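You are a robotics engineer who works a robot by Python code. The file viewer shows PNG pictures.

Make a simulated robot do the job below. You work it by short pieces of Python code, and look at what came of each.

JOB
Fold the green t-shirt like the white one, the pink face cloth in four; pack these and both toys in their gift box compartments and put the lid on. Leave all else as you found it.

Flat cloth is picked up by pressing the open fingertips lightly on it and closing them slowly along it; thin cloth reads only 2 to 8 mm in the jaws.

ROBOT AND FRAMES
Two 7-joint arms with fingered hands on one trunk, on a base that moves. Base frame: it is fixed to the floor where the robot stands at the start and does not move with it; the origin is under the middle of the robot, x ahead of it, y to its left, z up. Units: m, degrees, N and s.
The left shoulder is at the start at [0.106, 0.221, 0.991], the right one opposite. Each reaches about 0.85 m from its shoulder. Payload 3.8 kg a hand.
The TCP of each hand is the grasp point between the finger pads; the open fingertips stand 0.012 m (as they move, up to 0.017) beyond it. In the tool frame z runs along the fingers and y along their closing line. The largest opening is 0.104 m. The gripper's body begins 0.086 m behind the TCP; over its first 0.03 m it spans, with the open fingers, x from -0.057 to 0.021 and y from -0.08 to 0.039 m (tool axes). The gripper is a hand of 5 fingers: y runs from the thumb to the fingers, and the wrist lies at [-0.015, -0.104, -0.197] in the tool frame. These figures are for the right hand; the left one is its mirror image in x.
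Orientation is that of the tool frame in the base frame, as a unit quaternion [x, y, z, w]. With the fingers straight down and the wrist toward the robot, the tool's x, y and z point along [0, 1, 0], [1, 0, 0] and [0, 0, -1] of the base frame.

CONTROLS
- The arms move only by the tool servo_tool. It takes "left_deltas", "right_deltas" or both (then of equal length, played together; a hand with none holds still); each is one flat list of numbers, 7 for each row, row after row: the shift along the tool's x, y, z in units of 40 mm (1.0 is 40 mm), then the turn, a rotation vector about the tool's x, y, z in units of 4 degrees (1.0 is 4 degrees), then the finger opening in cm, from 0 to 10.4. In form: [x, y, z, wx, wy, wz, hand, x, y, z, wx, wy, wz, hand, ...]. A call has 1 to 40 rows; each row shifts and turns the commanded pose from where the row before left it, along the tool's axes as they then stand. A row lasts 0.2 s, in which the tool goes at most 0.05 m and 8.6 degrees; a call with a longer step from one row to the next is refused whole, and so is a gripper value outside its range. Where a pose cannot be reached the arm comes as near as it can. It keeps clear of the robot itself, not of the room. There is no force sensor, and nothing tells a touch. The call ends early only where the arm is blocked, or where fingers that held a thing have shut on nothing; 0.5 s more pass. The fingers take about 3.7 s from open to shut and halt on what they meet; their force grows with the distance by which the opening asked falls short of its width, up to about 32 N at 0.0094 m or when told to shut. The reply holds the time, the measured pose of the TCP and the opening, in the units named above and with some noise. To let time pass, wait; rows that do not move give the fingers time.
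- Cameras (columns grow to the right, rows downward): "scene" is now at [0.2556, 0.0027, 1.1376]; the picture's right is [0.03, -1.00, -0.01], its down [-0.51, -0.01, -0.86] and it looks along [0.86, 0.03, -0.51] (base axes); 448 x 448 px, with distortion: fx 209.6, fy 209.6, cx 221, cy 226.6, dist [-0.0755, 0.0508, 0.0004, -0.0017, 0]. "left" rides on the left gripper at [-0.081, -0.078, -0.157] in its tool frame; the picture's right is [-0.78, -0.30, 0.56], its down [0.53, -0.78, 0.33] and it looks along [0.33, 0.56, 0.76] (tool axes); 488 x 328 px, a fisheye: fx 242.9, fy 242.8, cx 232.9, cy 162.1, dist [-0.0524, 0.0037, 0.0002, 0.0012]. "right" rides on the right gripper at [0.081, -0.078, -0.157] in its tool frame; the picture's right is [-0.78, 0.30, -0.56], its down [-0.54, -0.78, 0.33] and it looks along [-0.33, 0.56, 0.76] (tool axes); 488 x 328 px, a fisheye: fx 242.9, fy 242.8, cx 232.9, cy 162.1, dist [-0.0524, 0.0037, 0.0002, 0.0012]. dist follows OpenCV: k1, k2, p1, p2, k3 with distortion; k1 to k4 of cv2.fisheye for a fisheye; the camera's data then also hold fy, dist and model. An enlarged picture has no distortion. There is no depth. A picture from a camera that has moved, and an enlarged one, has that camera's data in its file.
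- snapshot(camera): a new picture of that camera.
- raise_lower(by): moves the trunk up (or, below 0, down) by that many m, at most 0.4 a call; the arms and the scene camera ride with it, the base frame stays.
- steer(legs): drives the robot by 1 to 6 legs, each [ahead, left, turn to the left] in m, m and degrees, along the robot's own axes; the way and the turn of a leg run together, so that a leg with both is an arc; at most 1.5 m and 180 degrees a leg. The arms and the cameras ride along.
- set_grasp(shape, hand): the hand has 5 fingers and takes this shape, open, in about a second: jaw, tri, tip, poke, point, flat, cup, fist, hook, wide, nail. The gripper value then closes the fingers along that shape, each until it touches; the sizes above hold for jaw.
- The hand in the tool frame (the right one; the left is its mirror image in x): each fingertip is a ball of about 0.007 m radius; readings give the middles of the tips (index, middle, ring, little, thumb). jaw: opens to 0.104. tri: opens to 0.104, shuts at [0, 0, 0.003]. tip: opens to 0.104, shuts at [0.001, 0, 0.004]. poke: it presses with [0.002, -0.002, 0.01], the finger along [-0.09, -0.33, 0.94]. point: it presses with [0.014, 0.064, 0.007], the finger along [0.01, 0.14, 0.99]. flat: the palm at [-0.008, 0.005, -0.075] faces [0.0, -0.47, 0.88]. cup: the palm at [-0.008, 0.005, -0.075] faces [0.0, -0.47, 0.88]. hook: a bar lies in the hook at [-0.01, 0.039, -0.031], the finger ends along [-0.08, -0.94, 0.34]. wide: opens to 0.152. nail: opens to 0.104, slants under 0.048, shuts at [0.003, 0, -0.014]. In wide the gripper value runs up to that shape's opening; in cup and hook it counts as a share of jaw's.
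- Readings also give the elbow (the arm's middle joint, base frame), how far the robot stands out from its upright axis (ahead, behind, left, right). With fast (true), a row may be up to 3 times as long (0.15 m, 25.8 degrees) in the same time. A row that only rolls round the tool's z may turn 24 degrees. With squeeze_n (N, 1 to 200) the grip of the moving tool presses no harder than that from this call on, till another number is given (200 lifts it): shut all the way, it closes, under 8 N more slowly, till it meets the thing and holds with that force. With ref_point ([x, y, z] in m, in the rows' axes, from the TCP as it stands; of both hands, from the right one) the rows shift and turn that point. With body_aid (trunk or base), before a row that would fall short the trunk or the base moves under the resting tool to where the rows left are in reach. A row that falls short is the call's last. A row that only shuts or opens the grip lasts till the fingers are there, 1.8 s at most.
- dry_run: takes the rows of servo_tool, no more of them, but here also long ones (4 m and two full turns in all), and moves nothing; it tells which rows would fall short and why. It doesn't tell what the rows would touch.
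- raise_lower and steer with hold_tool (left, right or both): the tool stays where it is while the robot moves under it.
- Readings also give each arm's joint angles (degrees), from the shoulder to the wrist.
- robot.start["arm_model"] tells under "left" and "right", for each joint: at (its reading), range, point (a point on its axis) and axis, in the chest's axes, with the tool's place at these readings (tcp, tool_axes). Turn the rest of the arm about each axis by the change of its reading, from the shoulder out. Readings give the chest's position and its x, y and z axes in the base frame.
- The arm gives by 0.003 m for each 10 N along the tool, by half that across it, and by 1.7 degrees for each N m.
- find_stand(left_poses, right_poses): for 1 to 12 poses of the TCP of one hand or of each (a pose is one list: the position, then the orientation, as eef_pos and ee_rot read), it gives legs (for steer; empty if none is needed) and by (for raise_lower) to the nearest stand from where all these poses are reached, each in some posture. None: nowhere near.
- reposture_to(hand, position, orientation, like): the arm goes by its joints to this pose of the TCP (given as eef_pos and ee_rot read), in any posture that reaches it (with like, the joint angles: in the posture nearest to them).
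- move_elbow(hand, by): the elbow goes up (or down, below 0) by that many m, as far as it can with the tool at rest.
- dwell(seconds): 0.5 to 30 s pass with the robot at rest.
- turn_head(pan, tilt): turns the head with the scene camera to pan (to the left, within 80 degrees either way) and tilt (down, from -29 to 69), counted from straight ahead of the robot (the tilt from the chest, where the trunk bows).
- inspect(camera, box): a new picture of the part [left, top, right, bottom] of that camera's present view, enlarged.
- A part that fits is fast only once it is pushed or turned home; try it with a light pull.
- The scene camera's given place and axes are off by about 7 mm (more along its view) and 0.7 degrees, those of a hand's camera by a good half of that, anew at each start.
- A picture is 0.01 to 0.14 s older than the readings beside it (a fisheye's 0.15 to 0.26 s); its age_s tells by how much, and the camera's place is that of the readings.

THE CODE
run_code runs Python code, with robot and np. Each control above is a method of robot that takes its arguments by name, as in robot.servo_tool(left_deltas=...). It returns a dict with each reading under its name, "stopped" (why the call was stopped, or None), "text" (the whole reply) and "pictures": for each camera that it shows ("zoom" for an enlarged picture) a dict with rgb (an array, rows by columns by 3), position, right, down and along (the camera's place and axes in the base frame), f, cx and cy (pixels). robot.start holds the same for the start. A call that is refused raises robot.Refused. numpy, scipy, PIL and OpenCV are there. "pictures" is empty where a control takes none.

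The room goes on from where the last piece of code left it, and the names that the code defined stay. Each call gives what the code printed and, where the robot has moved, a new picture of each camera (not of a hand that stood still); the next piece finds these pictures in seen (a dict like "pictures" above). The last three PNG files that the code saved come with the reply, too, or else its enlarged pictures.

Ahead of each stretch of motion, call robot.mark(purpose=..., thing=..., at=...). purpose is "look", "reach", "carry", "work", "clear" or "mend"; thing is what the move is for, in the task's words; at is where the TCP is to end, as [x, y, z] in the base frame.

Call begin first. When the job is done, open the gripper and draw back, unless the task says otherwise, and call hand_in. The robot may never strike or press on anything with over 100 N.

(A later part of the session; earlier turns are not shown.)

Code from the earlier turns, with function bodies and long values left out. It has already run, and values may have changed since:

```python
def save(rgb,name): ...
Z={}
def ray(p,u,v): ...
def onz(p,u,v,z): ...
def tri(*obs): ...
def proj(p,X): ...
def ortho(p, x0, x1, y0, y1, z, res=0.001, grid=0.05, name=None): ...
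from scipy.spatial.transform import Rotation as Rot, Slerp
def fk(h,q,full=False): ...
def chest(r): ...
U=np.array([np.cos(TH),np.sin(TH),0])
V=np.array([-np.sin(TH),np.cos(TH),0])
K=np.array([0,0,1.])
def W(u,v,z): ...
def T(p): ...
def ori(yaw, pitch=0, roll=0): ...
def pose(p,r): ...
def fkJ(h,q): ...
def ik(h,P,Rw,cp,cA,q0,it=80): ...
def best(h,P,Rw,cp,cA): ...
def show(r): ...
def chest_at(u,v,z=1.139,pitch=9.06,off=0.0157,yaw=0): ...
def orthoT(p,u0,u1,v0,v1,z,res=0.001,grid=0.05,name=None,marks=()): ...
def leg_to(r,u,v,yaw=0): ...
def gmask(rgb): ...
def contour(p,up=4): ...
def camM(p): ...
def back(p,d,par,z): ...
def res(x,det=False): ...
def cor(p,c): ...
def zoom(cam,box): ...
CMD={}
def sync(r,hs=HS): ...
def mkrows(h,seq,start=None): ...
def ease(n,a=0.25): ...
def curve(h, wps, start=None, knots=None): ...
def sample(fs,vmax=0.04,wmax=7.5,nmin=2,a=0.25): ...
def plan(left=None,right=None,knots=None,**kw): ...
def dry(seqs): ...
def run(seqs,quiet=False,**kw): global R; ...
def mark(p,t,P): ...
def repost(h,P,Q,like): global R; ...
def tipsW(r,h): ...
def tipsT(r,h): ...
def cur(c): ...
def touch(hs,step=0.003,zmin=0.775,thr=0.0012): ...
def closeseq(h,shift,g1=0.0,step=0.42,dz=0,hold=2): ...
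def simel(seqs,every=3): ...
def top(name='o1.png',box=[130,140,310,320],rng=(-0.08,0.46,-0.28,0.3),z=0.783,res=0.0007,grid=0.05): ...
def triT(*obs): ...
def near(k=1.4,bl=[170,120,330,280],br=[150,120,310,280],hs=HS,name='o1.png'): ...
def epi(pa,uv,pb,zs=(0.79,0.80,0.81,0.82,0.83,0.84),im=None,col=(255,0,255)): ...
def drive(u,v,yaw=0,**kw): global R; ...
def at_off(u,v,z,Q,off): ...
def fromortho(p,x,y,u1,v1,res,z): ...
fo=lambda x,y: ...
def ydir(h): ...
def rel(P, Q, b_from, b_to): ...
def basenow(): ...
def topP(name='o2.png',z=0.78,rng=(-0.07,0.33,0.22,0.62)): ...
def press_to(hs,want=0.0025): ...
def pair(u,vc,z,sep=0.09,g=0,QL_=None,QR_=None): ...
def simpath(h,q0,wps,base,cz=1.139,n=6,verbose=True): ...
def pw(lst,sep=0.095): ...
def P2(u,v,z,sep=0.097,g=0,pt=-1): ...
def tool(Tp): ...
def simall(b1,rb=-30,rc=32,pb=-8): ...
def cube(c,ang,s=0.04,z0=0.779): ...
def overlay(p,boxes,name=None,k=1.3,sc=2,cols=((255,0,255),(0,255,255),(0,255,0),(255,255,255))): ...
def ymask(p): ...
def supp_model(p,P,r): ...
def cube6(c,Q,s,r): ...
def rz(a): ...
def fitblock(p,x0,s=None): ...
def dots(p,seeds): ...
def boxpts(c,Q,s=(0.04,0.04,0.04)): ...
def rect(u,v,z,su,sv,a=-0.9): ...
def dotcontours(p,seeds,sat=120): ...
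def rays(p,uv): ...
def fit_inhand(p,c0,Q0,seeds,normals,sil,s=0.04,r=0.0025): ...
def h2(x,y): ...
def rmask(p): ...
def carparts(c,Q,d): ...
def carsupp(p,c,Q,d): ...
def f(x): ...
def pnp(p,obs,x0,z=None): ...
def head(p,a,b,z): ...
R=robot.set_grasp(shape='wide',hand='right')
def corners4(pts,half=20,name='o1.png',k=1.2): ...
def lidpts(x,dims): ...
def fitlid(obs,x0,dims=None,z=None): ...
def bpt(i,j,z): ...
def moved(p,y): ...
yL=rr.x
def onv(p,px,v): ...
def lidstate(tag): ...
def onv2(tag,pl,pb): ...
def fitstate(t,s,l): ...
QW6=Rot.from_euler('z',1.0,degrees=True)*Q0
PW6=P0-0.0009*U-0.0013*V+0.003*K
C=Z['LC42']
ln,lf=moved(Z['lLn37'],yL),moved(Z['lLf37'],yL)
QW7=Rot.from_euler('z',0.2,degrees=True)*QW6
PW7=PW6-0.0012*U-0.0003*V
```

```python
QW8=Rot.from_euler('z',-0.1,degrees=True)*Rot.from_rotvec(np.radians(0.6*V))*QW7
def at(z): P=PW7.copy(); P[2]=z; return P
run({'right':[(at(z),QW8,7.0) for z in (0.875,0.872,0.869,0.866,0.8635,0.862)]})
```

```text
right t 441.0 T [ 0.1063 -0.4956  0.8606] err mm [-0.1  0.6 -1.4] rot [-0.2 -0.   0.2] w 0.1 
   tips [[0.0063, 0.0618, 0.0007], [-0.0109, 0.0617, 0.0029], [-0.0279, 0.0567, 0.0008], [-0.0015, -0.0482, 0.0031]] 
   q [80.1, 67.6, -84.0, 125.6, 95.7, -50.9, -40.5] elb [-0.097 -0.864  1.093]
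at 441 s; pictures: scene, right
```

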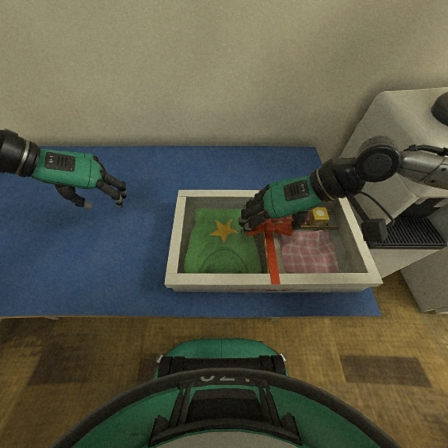

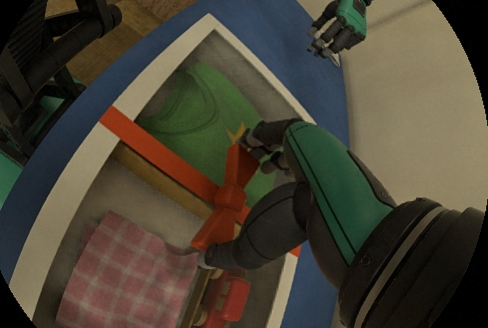

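```python
mark('work','gift box lid',at(0.857))
run({'right':[(at(z),QW8,7.0) for z in (0.8595,0.857,0.855,0.8545,0.8545)]})
lidstate('44')
```

```text
right t 442.2 T [ 0.1065 -0.4948  0.8592] err mm [0.2 1.4 4.7] rot [-0.3 -0.4  0.2] w 0.0986 
   tips [[0.0063, 0.0617, 0.001], [-0.0109, 0.0617, 0.0029], [-0.0279, 0.0567, 0.0008], [-0.0016, -0.0496, 0.0028]] 
   q [79.7, 67.5, -84.0, 125.5, 95.2, -50.4, -40.7] elb [-0.097 -0.863  1.092]
at 442 s; pictures: scene, o3.png, o1.png, o2.png
```

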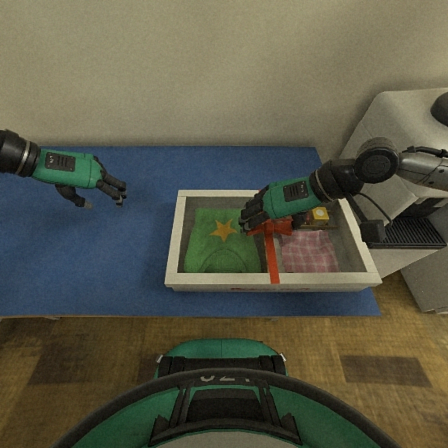

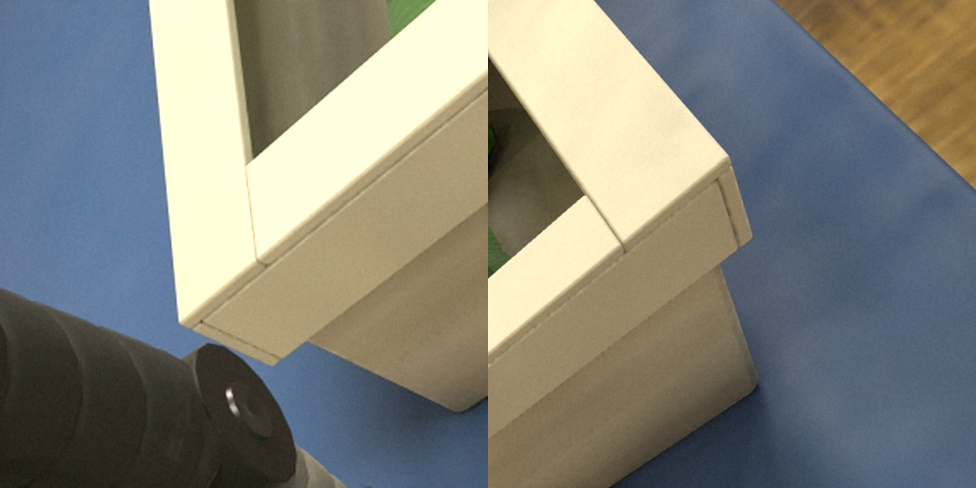

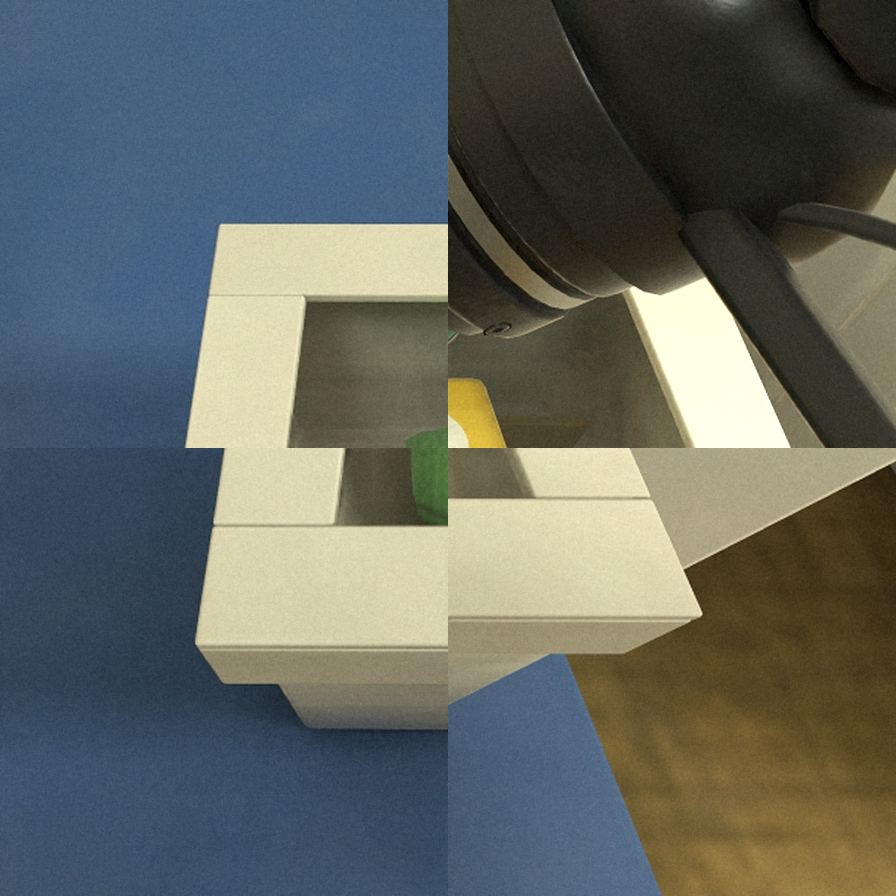

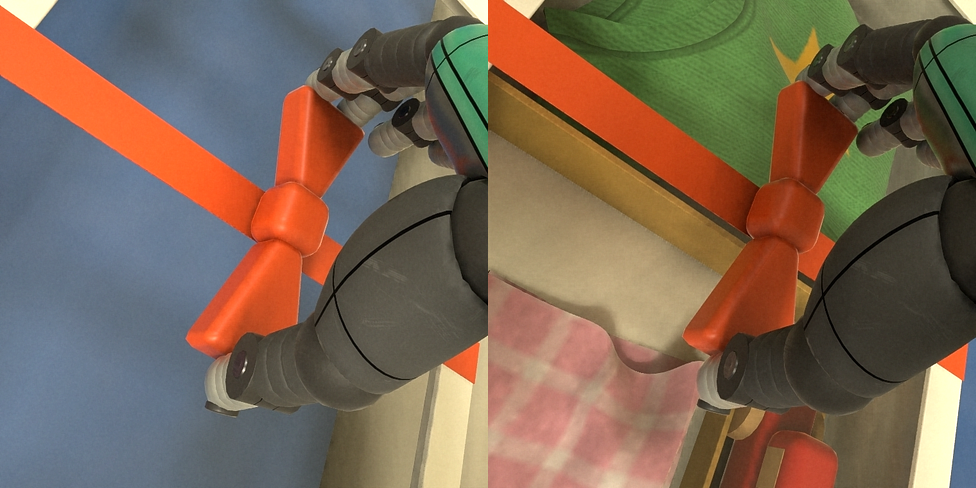

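```python
run({'right':[(at(z),QW8,7.0) for z in (0.859,0.863,0.866,0.868,0.868)]})
lidstate('45')
```

```text
right t 443.4 T [ 0.1063 -0.4956  0.8646] err mm [-0.1  0.6 -3.4] rot [-0.3 -0.   0.1] w 0.0992 
   tips [[0.0059, 0.0637, 0.0007], [-0.0112, 0.0633, 0.0037], [-0.0279, 0.0567, 0.0008], [0.0005, -0.0467, 0.0044]] 
   q [80.1, 67.7, -83.3, 125.8, 96.2, -51.5, -40.6] elb [-0.098 -0.864  1.094]
at 443 s; pictures: scene, right, o3.png, o1.png, o2.png
```

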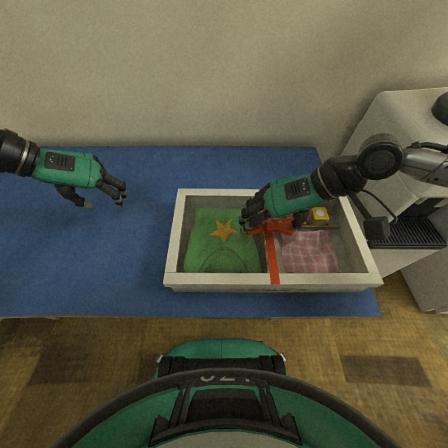

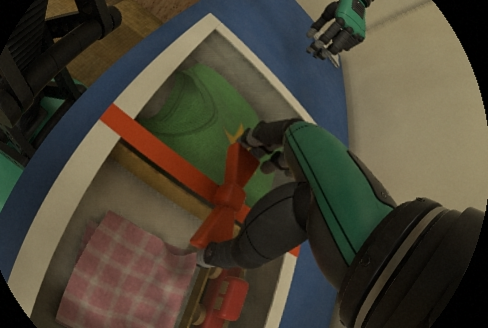

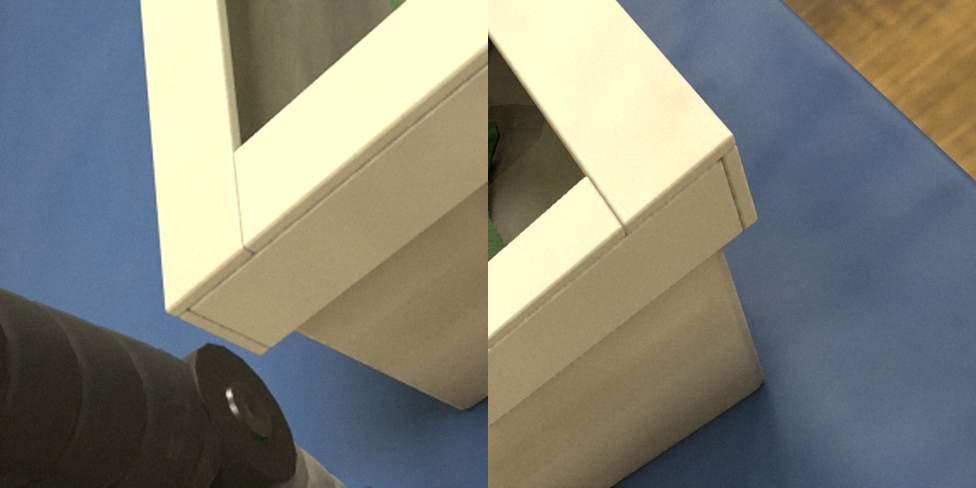

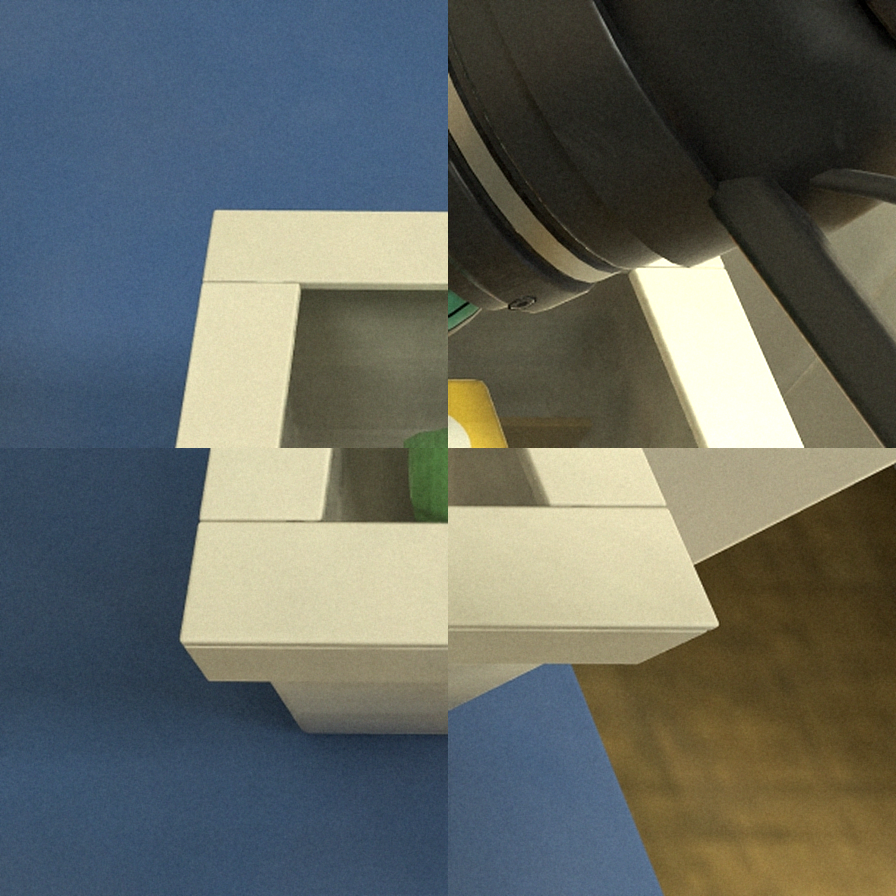

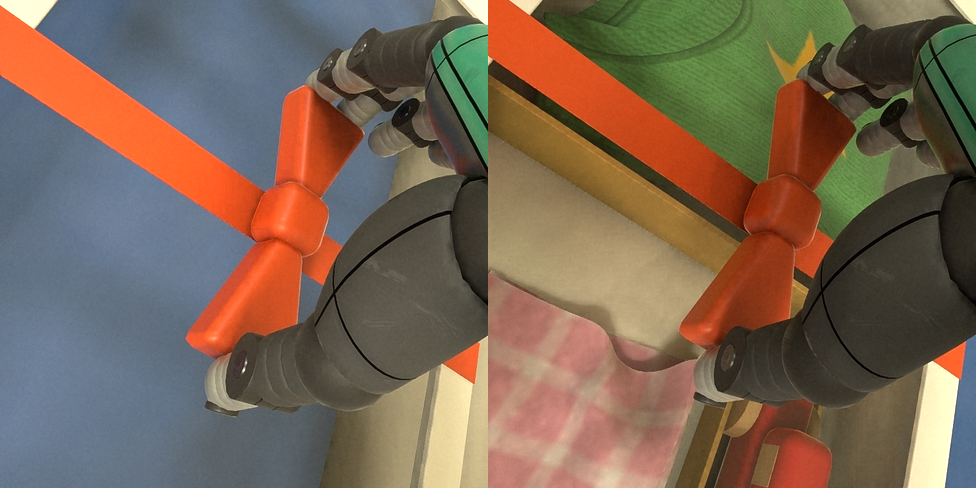

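```python
mark('carry','gift box lid',at(0.8606))
run({'right':[(at(z),QW8,7.0) for z in (0.865,0.863,0.862)]},quiet=True); print(T(R['right_eef_pos']))
mark('clear','gift box lid',W(0.13,-0.76,0.97))
run({'right':[(at(0.8628)+0.001*V,QW8,9.6),(at(0.8635)+0.003*V,QW8,10.6),(at(0.864)+0.005*V,QW8,11.4),(at(0.8645)+0.006*V,QW8,12.0),(at(0.8655)+0.006*V,QW8,12.2),(at(0.872)+0.006*V,QW8,12.2),(at(0.885)+0.006*V,QW8,12.2),(at(0.90)+0.004*V,QW8,12.2)]},squeeze_n=200)
Z['w46']=zoom('right',[100,100,300,300]); save(overlay(Z['w46'],[],k=1.4),'o1.png')
```

```text
[ 0.1062 -0.4956  0.8604]
right t 446.3 T [ 0.1062 -0.4918  0.8969] err mm [-0.1  0.4 -3.1] rot [-0.4 -0.1 -0. ] w 0.1227 
   tips [[0.0061, 0.0691, -0.0031], [-0.01, 0.0674, -0.0005], [-0.0276, 0.0682, -0.0054], [-0.001, -0.0677, -0.0036]] 
   q [82.5, 67.6, -80.0, 127.0, 98.7, -55.0, -38.3] elb [-0.095 -0.864  1.101]
at 446 s; pictures: scene, right, o1.png
```

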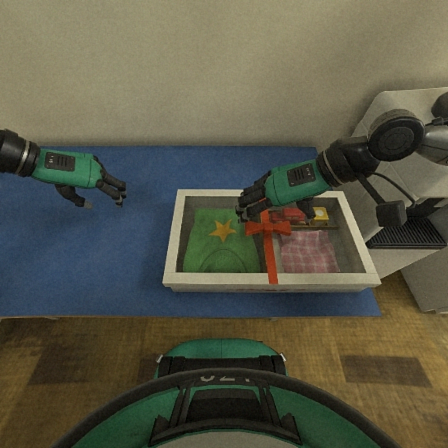

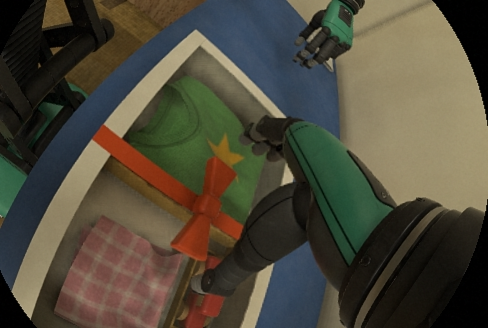

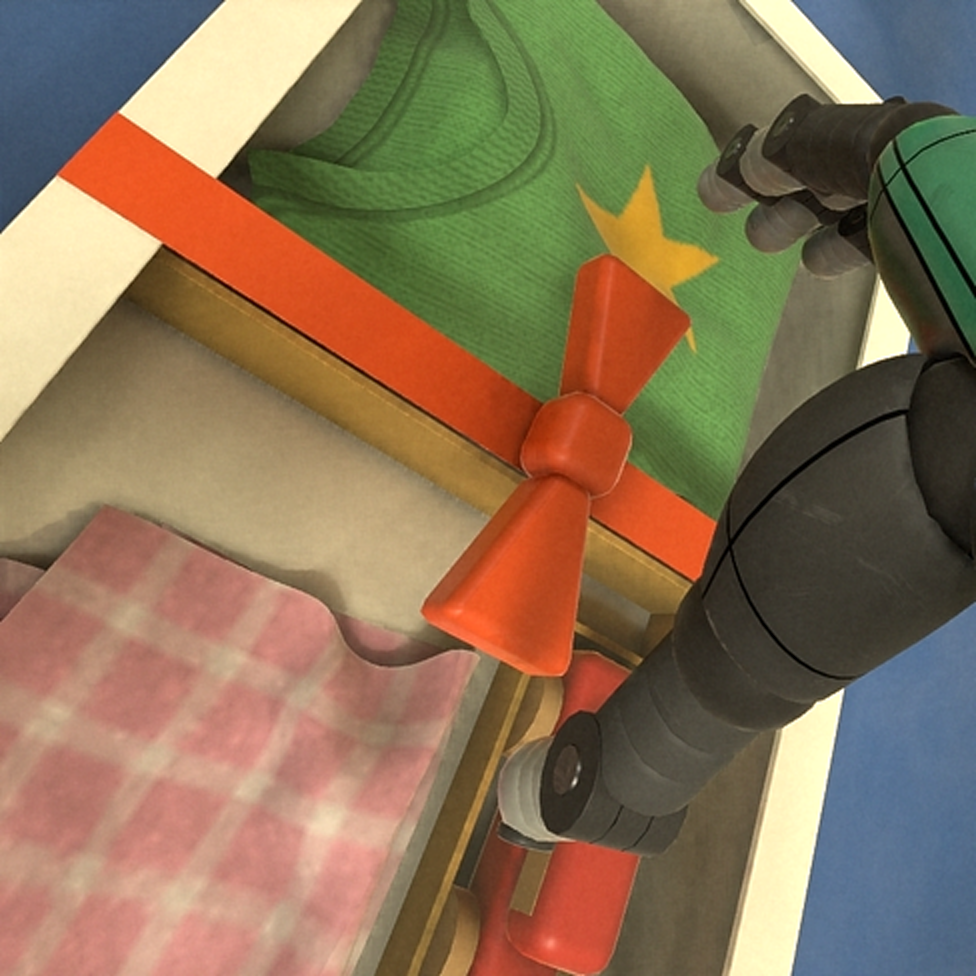

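```python
sq=plan(right=[(W(0.105,-0.53,0.945),QW8,12.2),(W(0.10,-0.76,0.985),ori(80,0,0),12.2)],vmax=0.035)
dry(sq); simel(sq)
run(sq)
Z['end']=zoom('scene',[150,130,400,320]); save(overlay(Z['end'],[],k=1.3),'o2.png')
Z['n47']=zoom('left',[320,0,380,60]); Z['f47']=zoom('left',[178,80,238,140]); save(np.clip(np.hstack([Z['f47']['rgb'],Z['n47']['rgb']])*1.5,0,255).astype(np.uint8),'o3.png')
Z['LC47']=corners4([(179,190),(342,193),(167,286),(380,288)])
```

```text
dry 12 every row is in reach
right fingertips at the last pose, as now bent (base frame): [[0.791, -0.817, 0.983], [0.807, -0.818, 0.981], [0.824, -0.818, 0.985], [0.839, -0.824, 1.003], [0.791, -0.953, 0.983]]
right elbow min z 1.104 end [-0.229 -0.898  1.144] margin 17 err 0.1 q [ 88.  96. -72. 106. 128. -83. -69.]
right t 449.0 T [ 0.0998 -0.7606  0.9801] err mm [-0.2 -0.6 -4.9] rot [-0.1  0.  -0.1] w 0.1227 
   tips [[0.0061, 0.0691, -0.0031], [-0.01, 0.0674, -0.0005], [-0.0276, 0.0682, -0.0054], [-0.001, -0.0677, -0.0036]] 
   q [84.5, 96.1, -69.9, 106.3, 127.9, -82.0, -70.3] elb [-0.23  -0.897  1.146]
at 449 s; pictures: scene, right, o2.png, o3.png, o1.png
```

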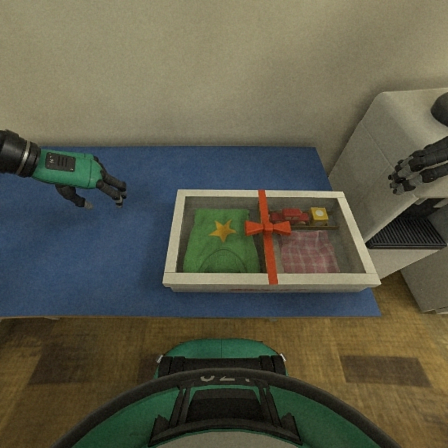

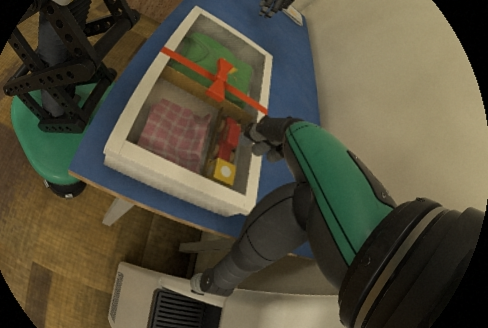

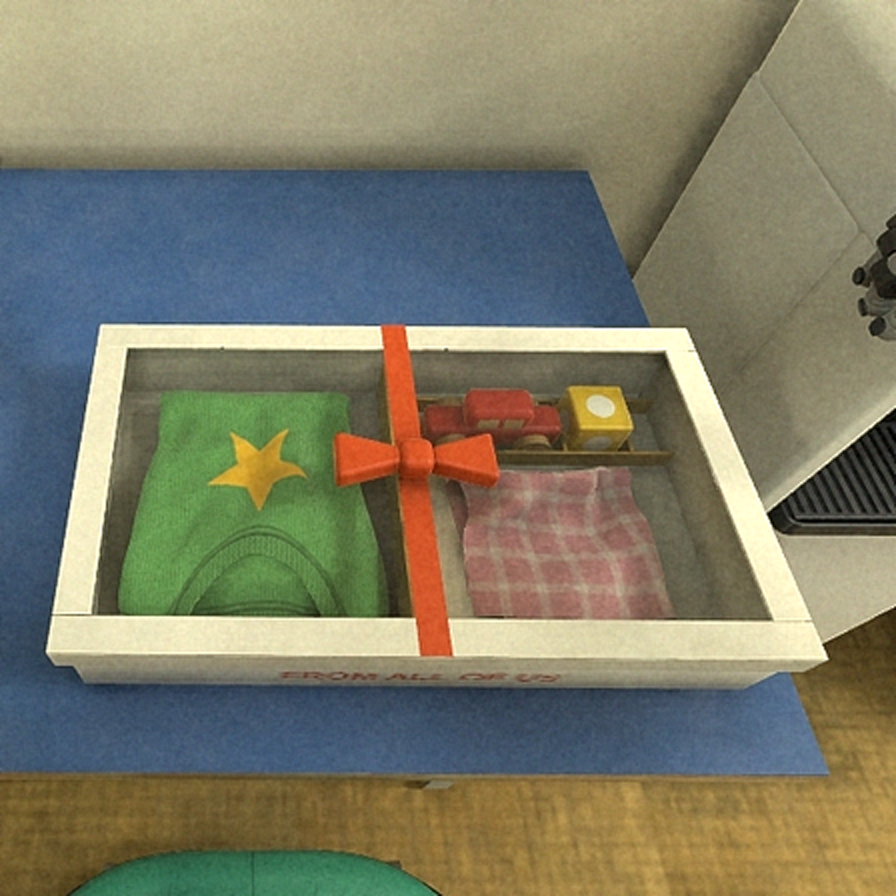

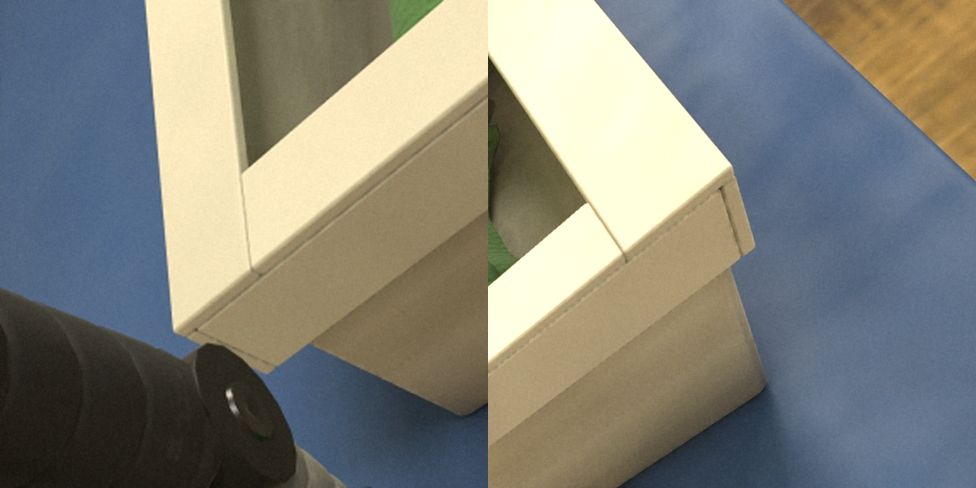

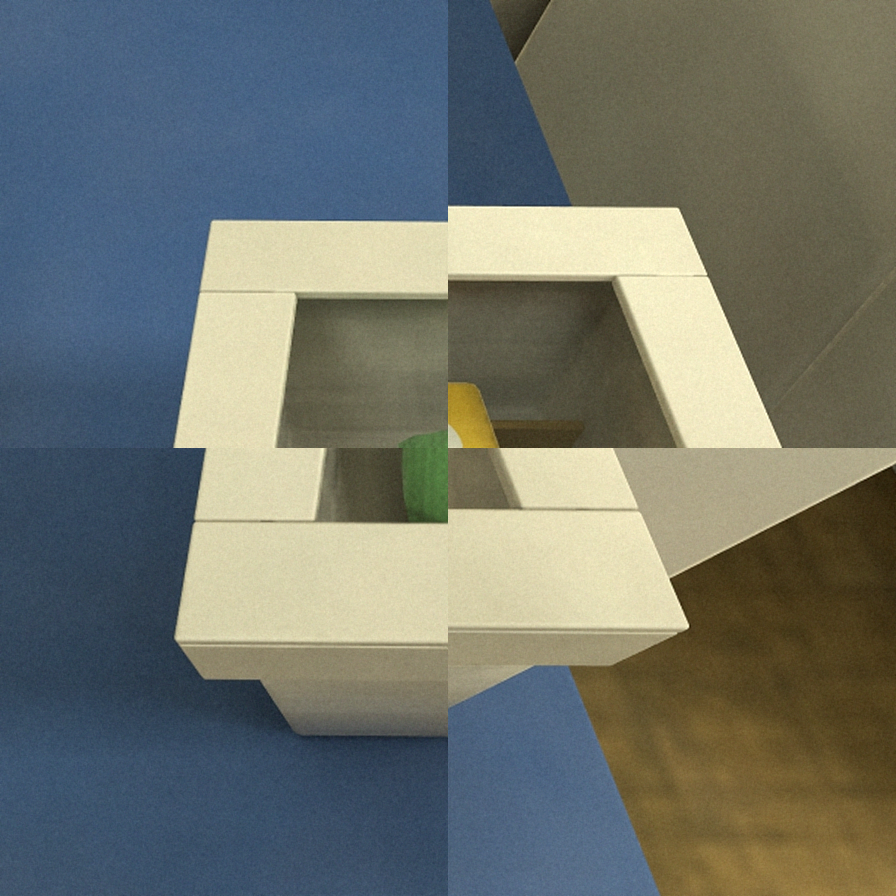

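```python
x,x2=fitstate('47',[(212,220),(174,191),(242,180),(204,231),(164,218)],[(244,168),(267,247),(173,330),(269,374)])
Z['endR']=zoom('right',[90,0,310,230]); save(overlay(Z['endR'],[],k=1.4),'o1.png')
Z['whR']=zoom('right',[255,0,325,50]); save(np.clip(Z['whR']['rgb']*1.3,0,255).astype(np.uint8),'o2.png')
```

```text
47 joint [ 0.1158 -0.4864  0.8499 -0.888  -0.3312  0.1852] 0.45 {'FL': 0.8482, 'FR': 0.8507, 'NL': 0.849, 'NR': 0.8515}
   scene only [ 0.1155 -0.4865  0.8504 -0.7174 -0.0127  0.2008] 0.11
at 449 s; pictures: o1.png, o2.png
```

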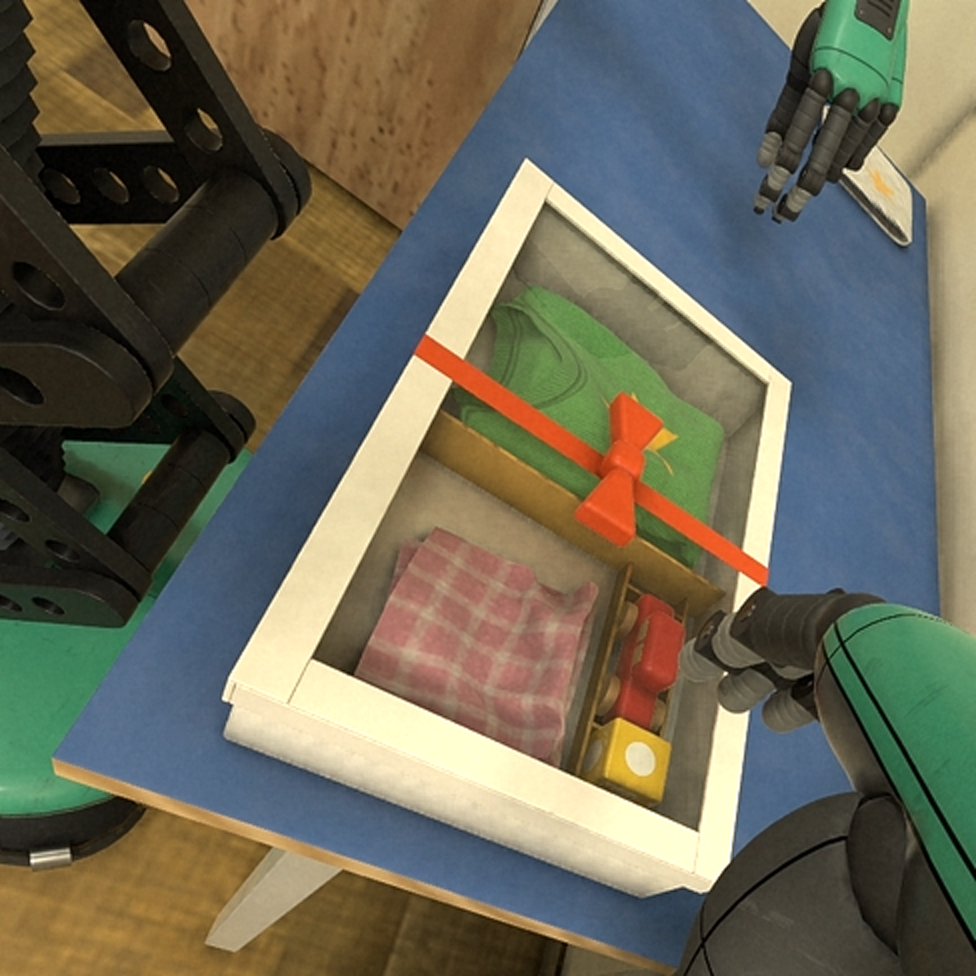

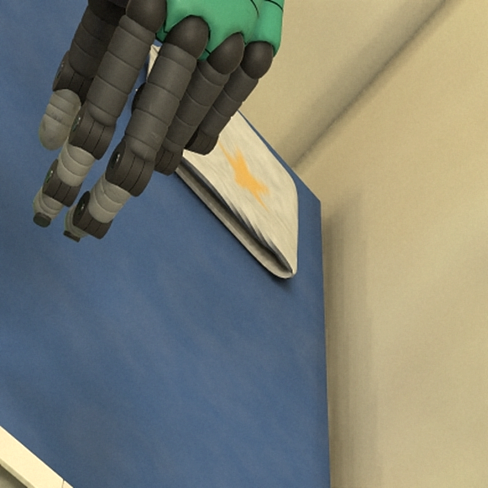

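Request:
hand_in()

```text
Handed in.
```

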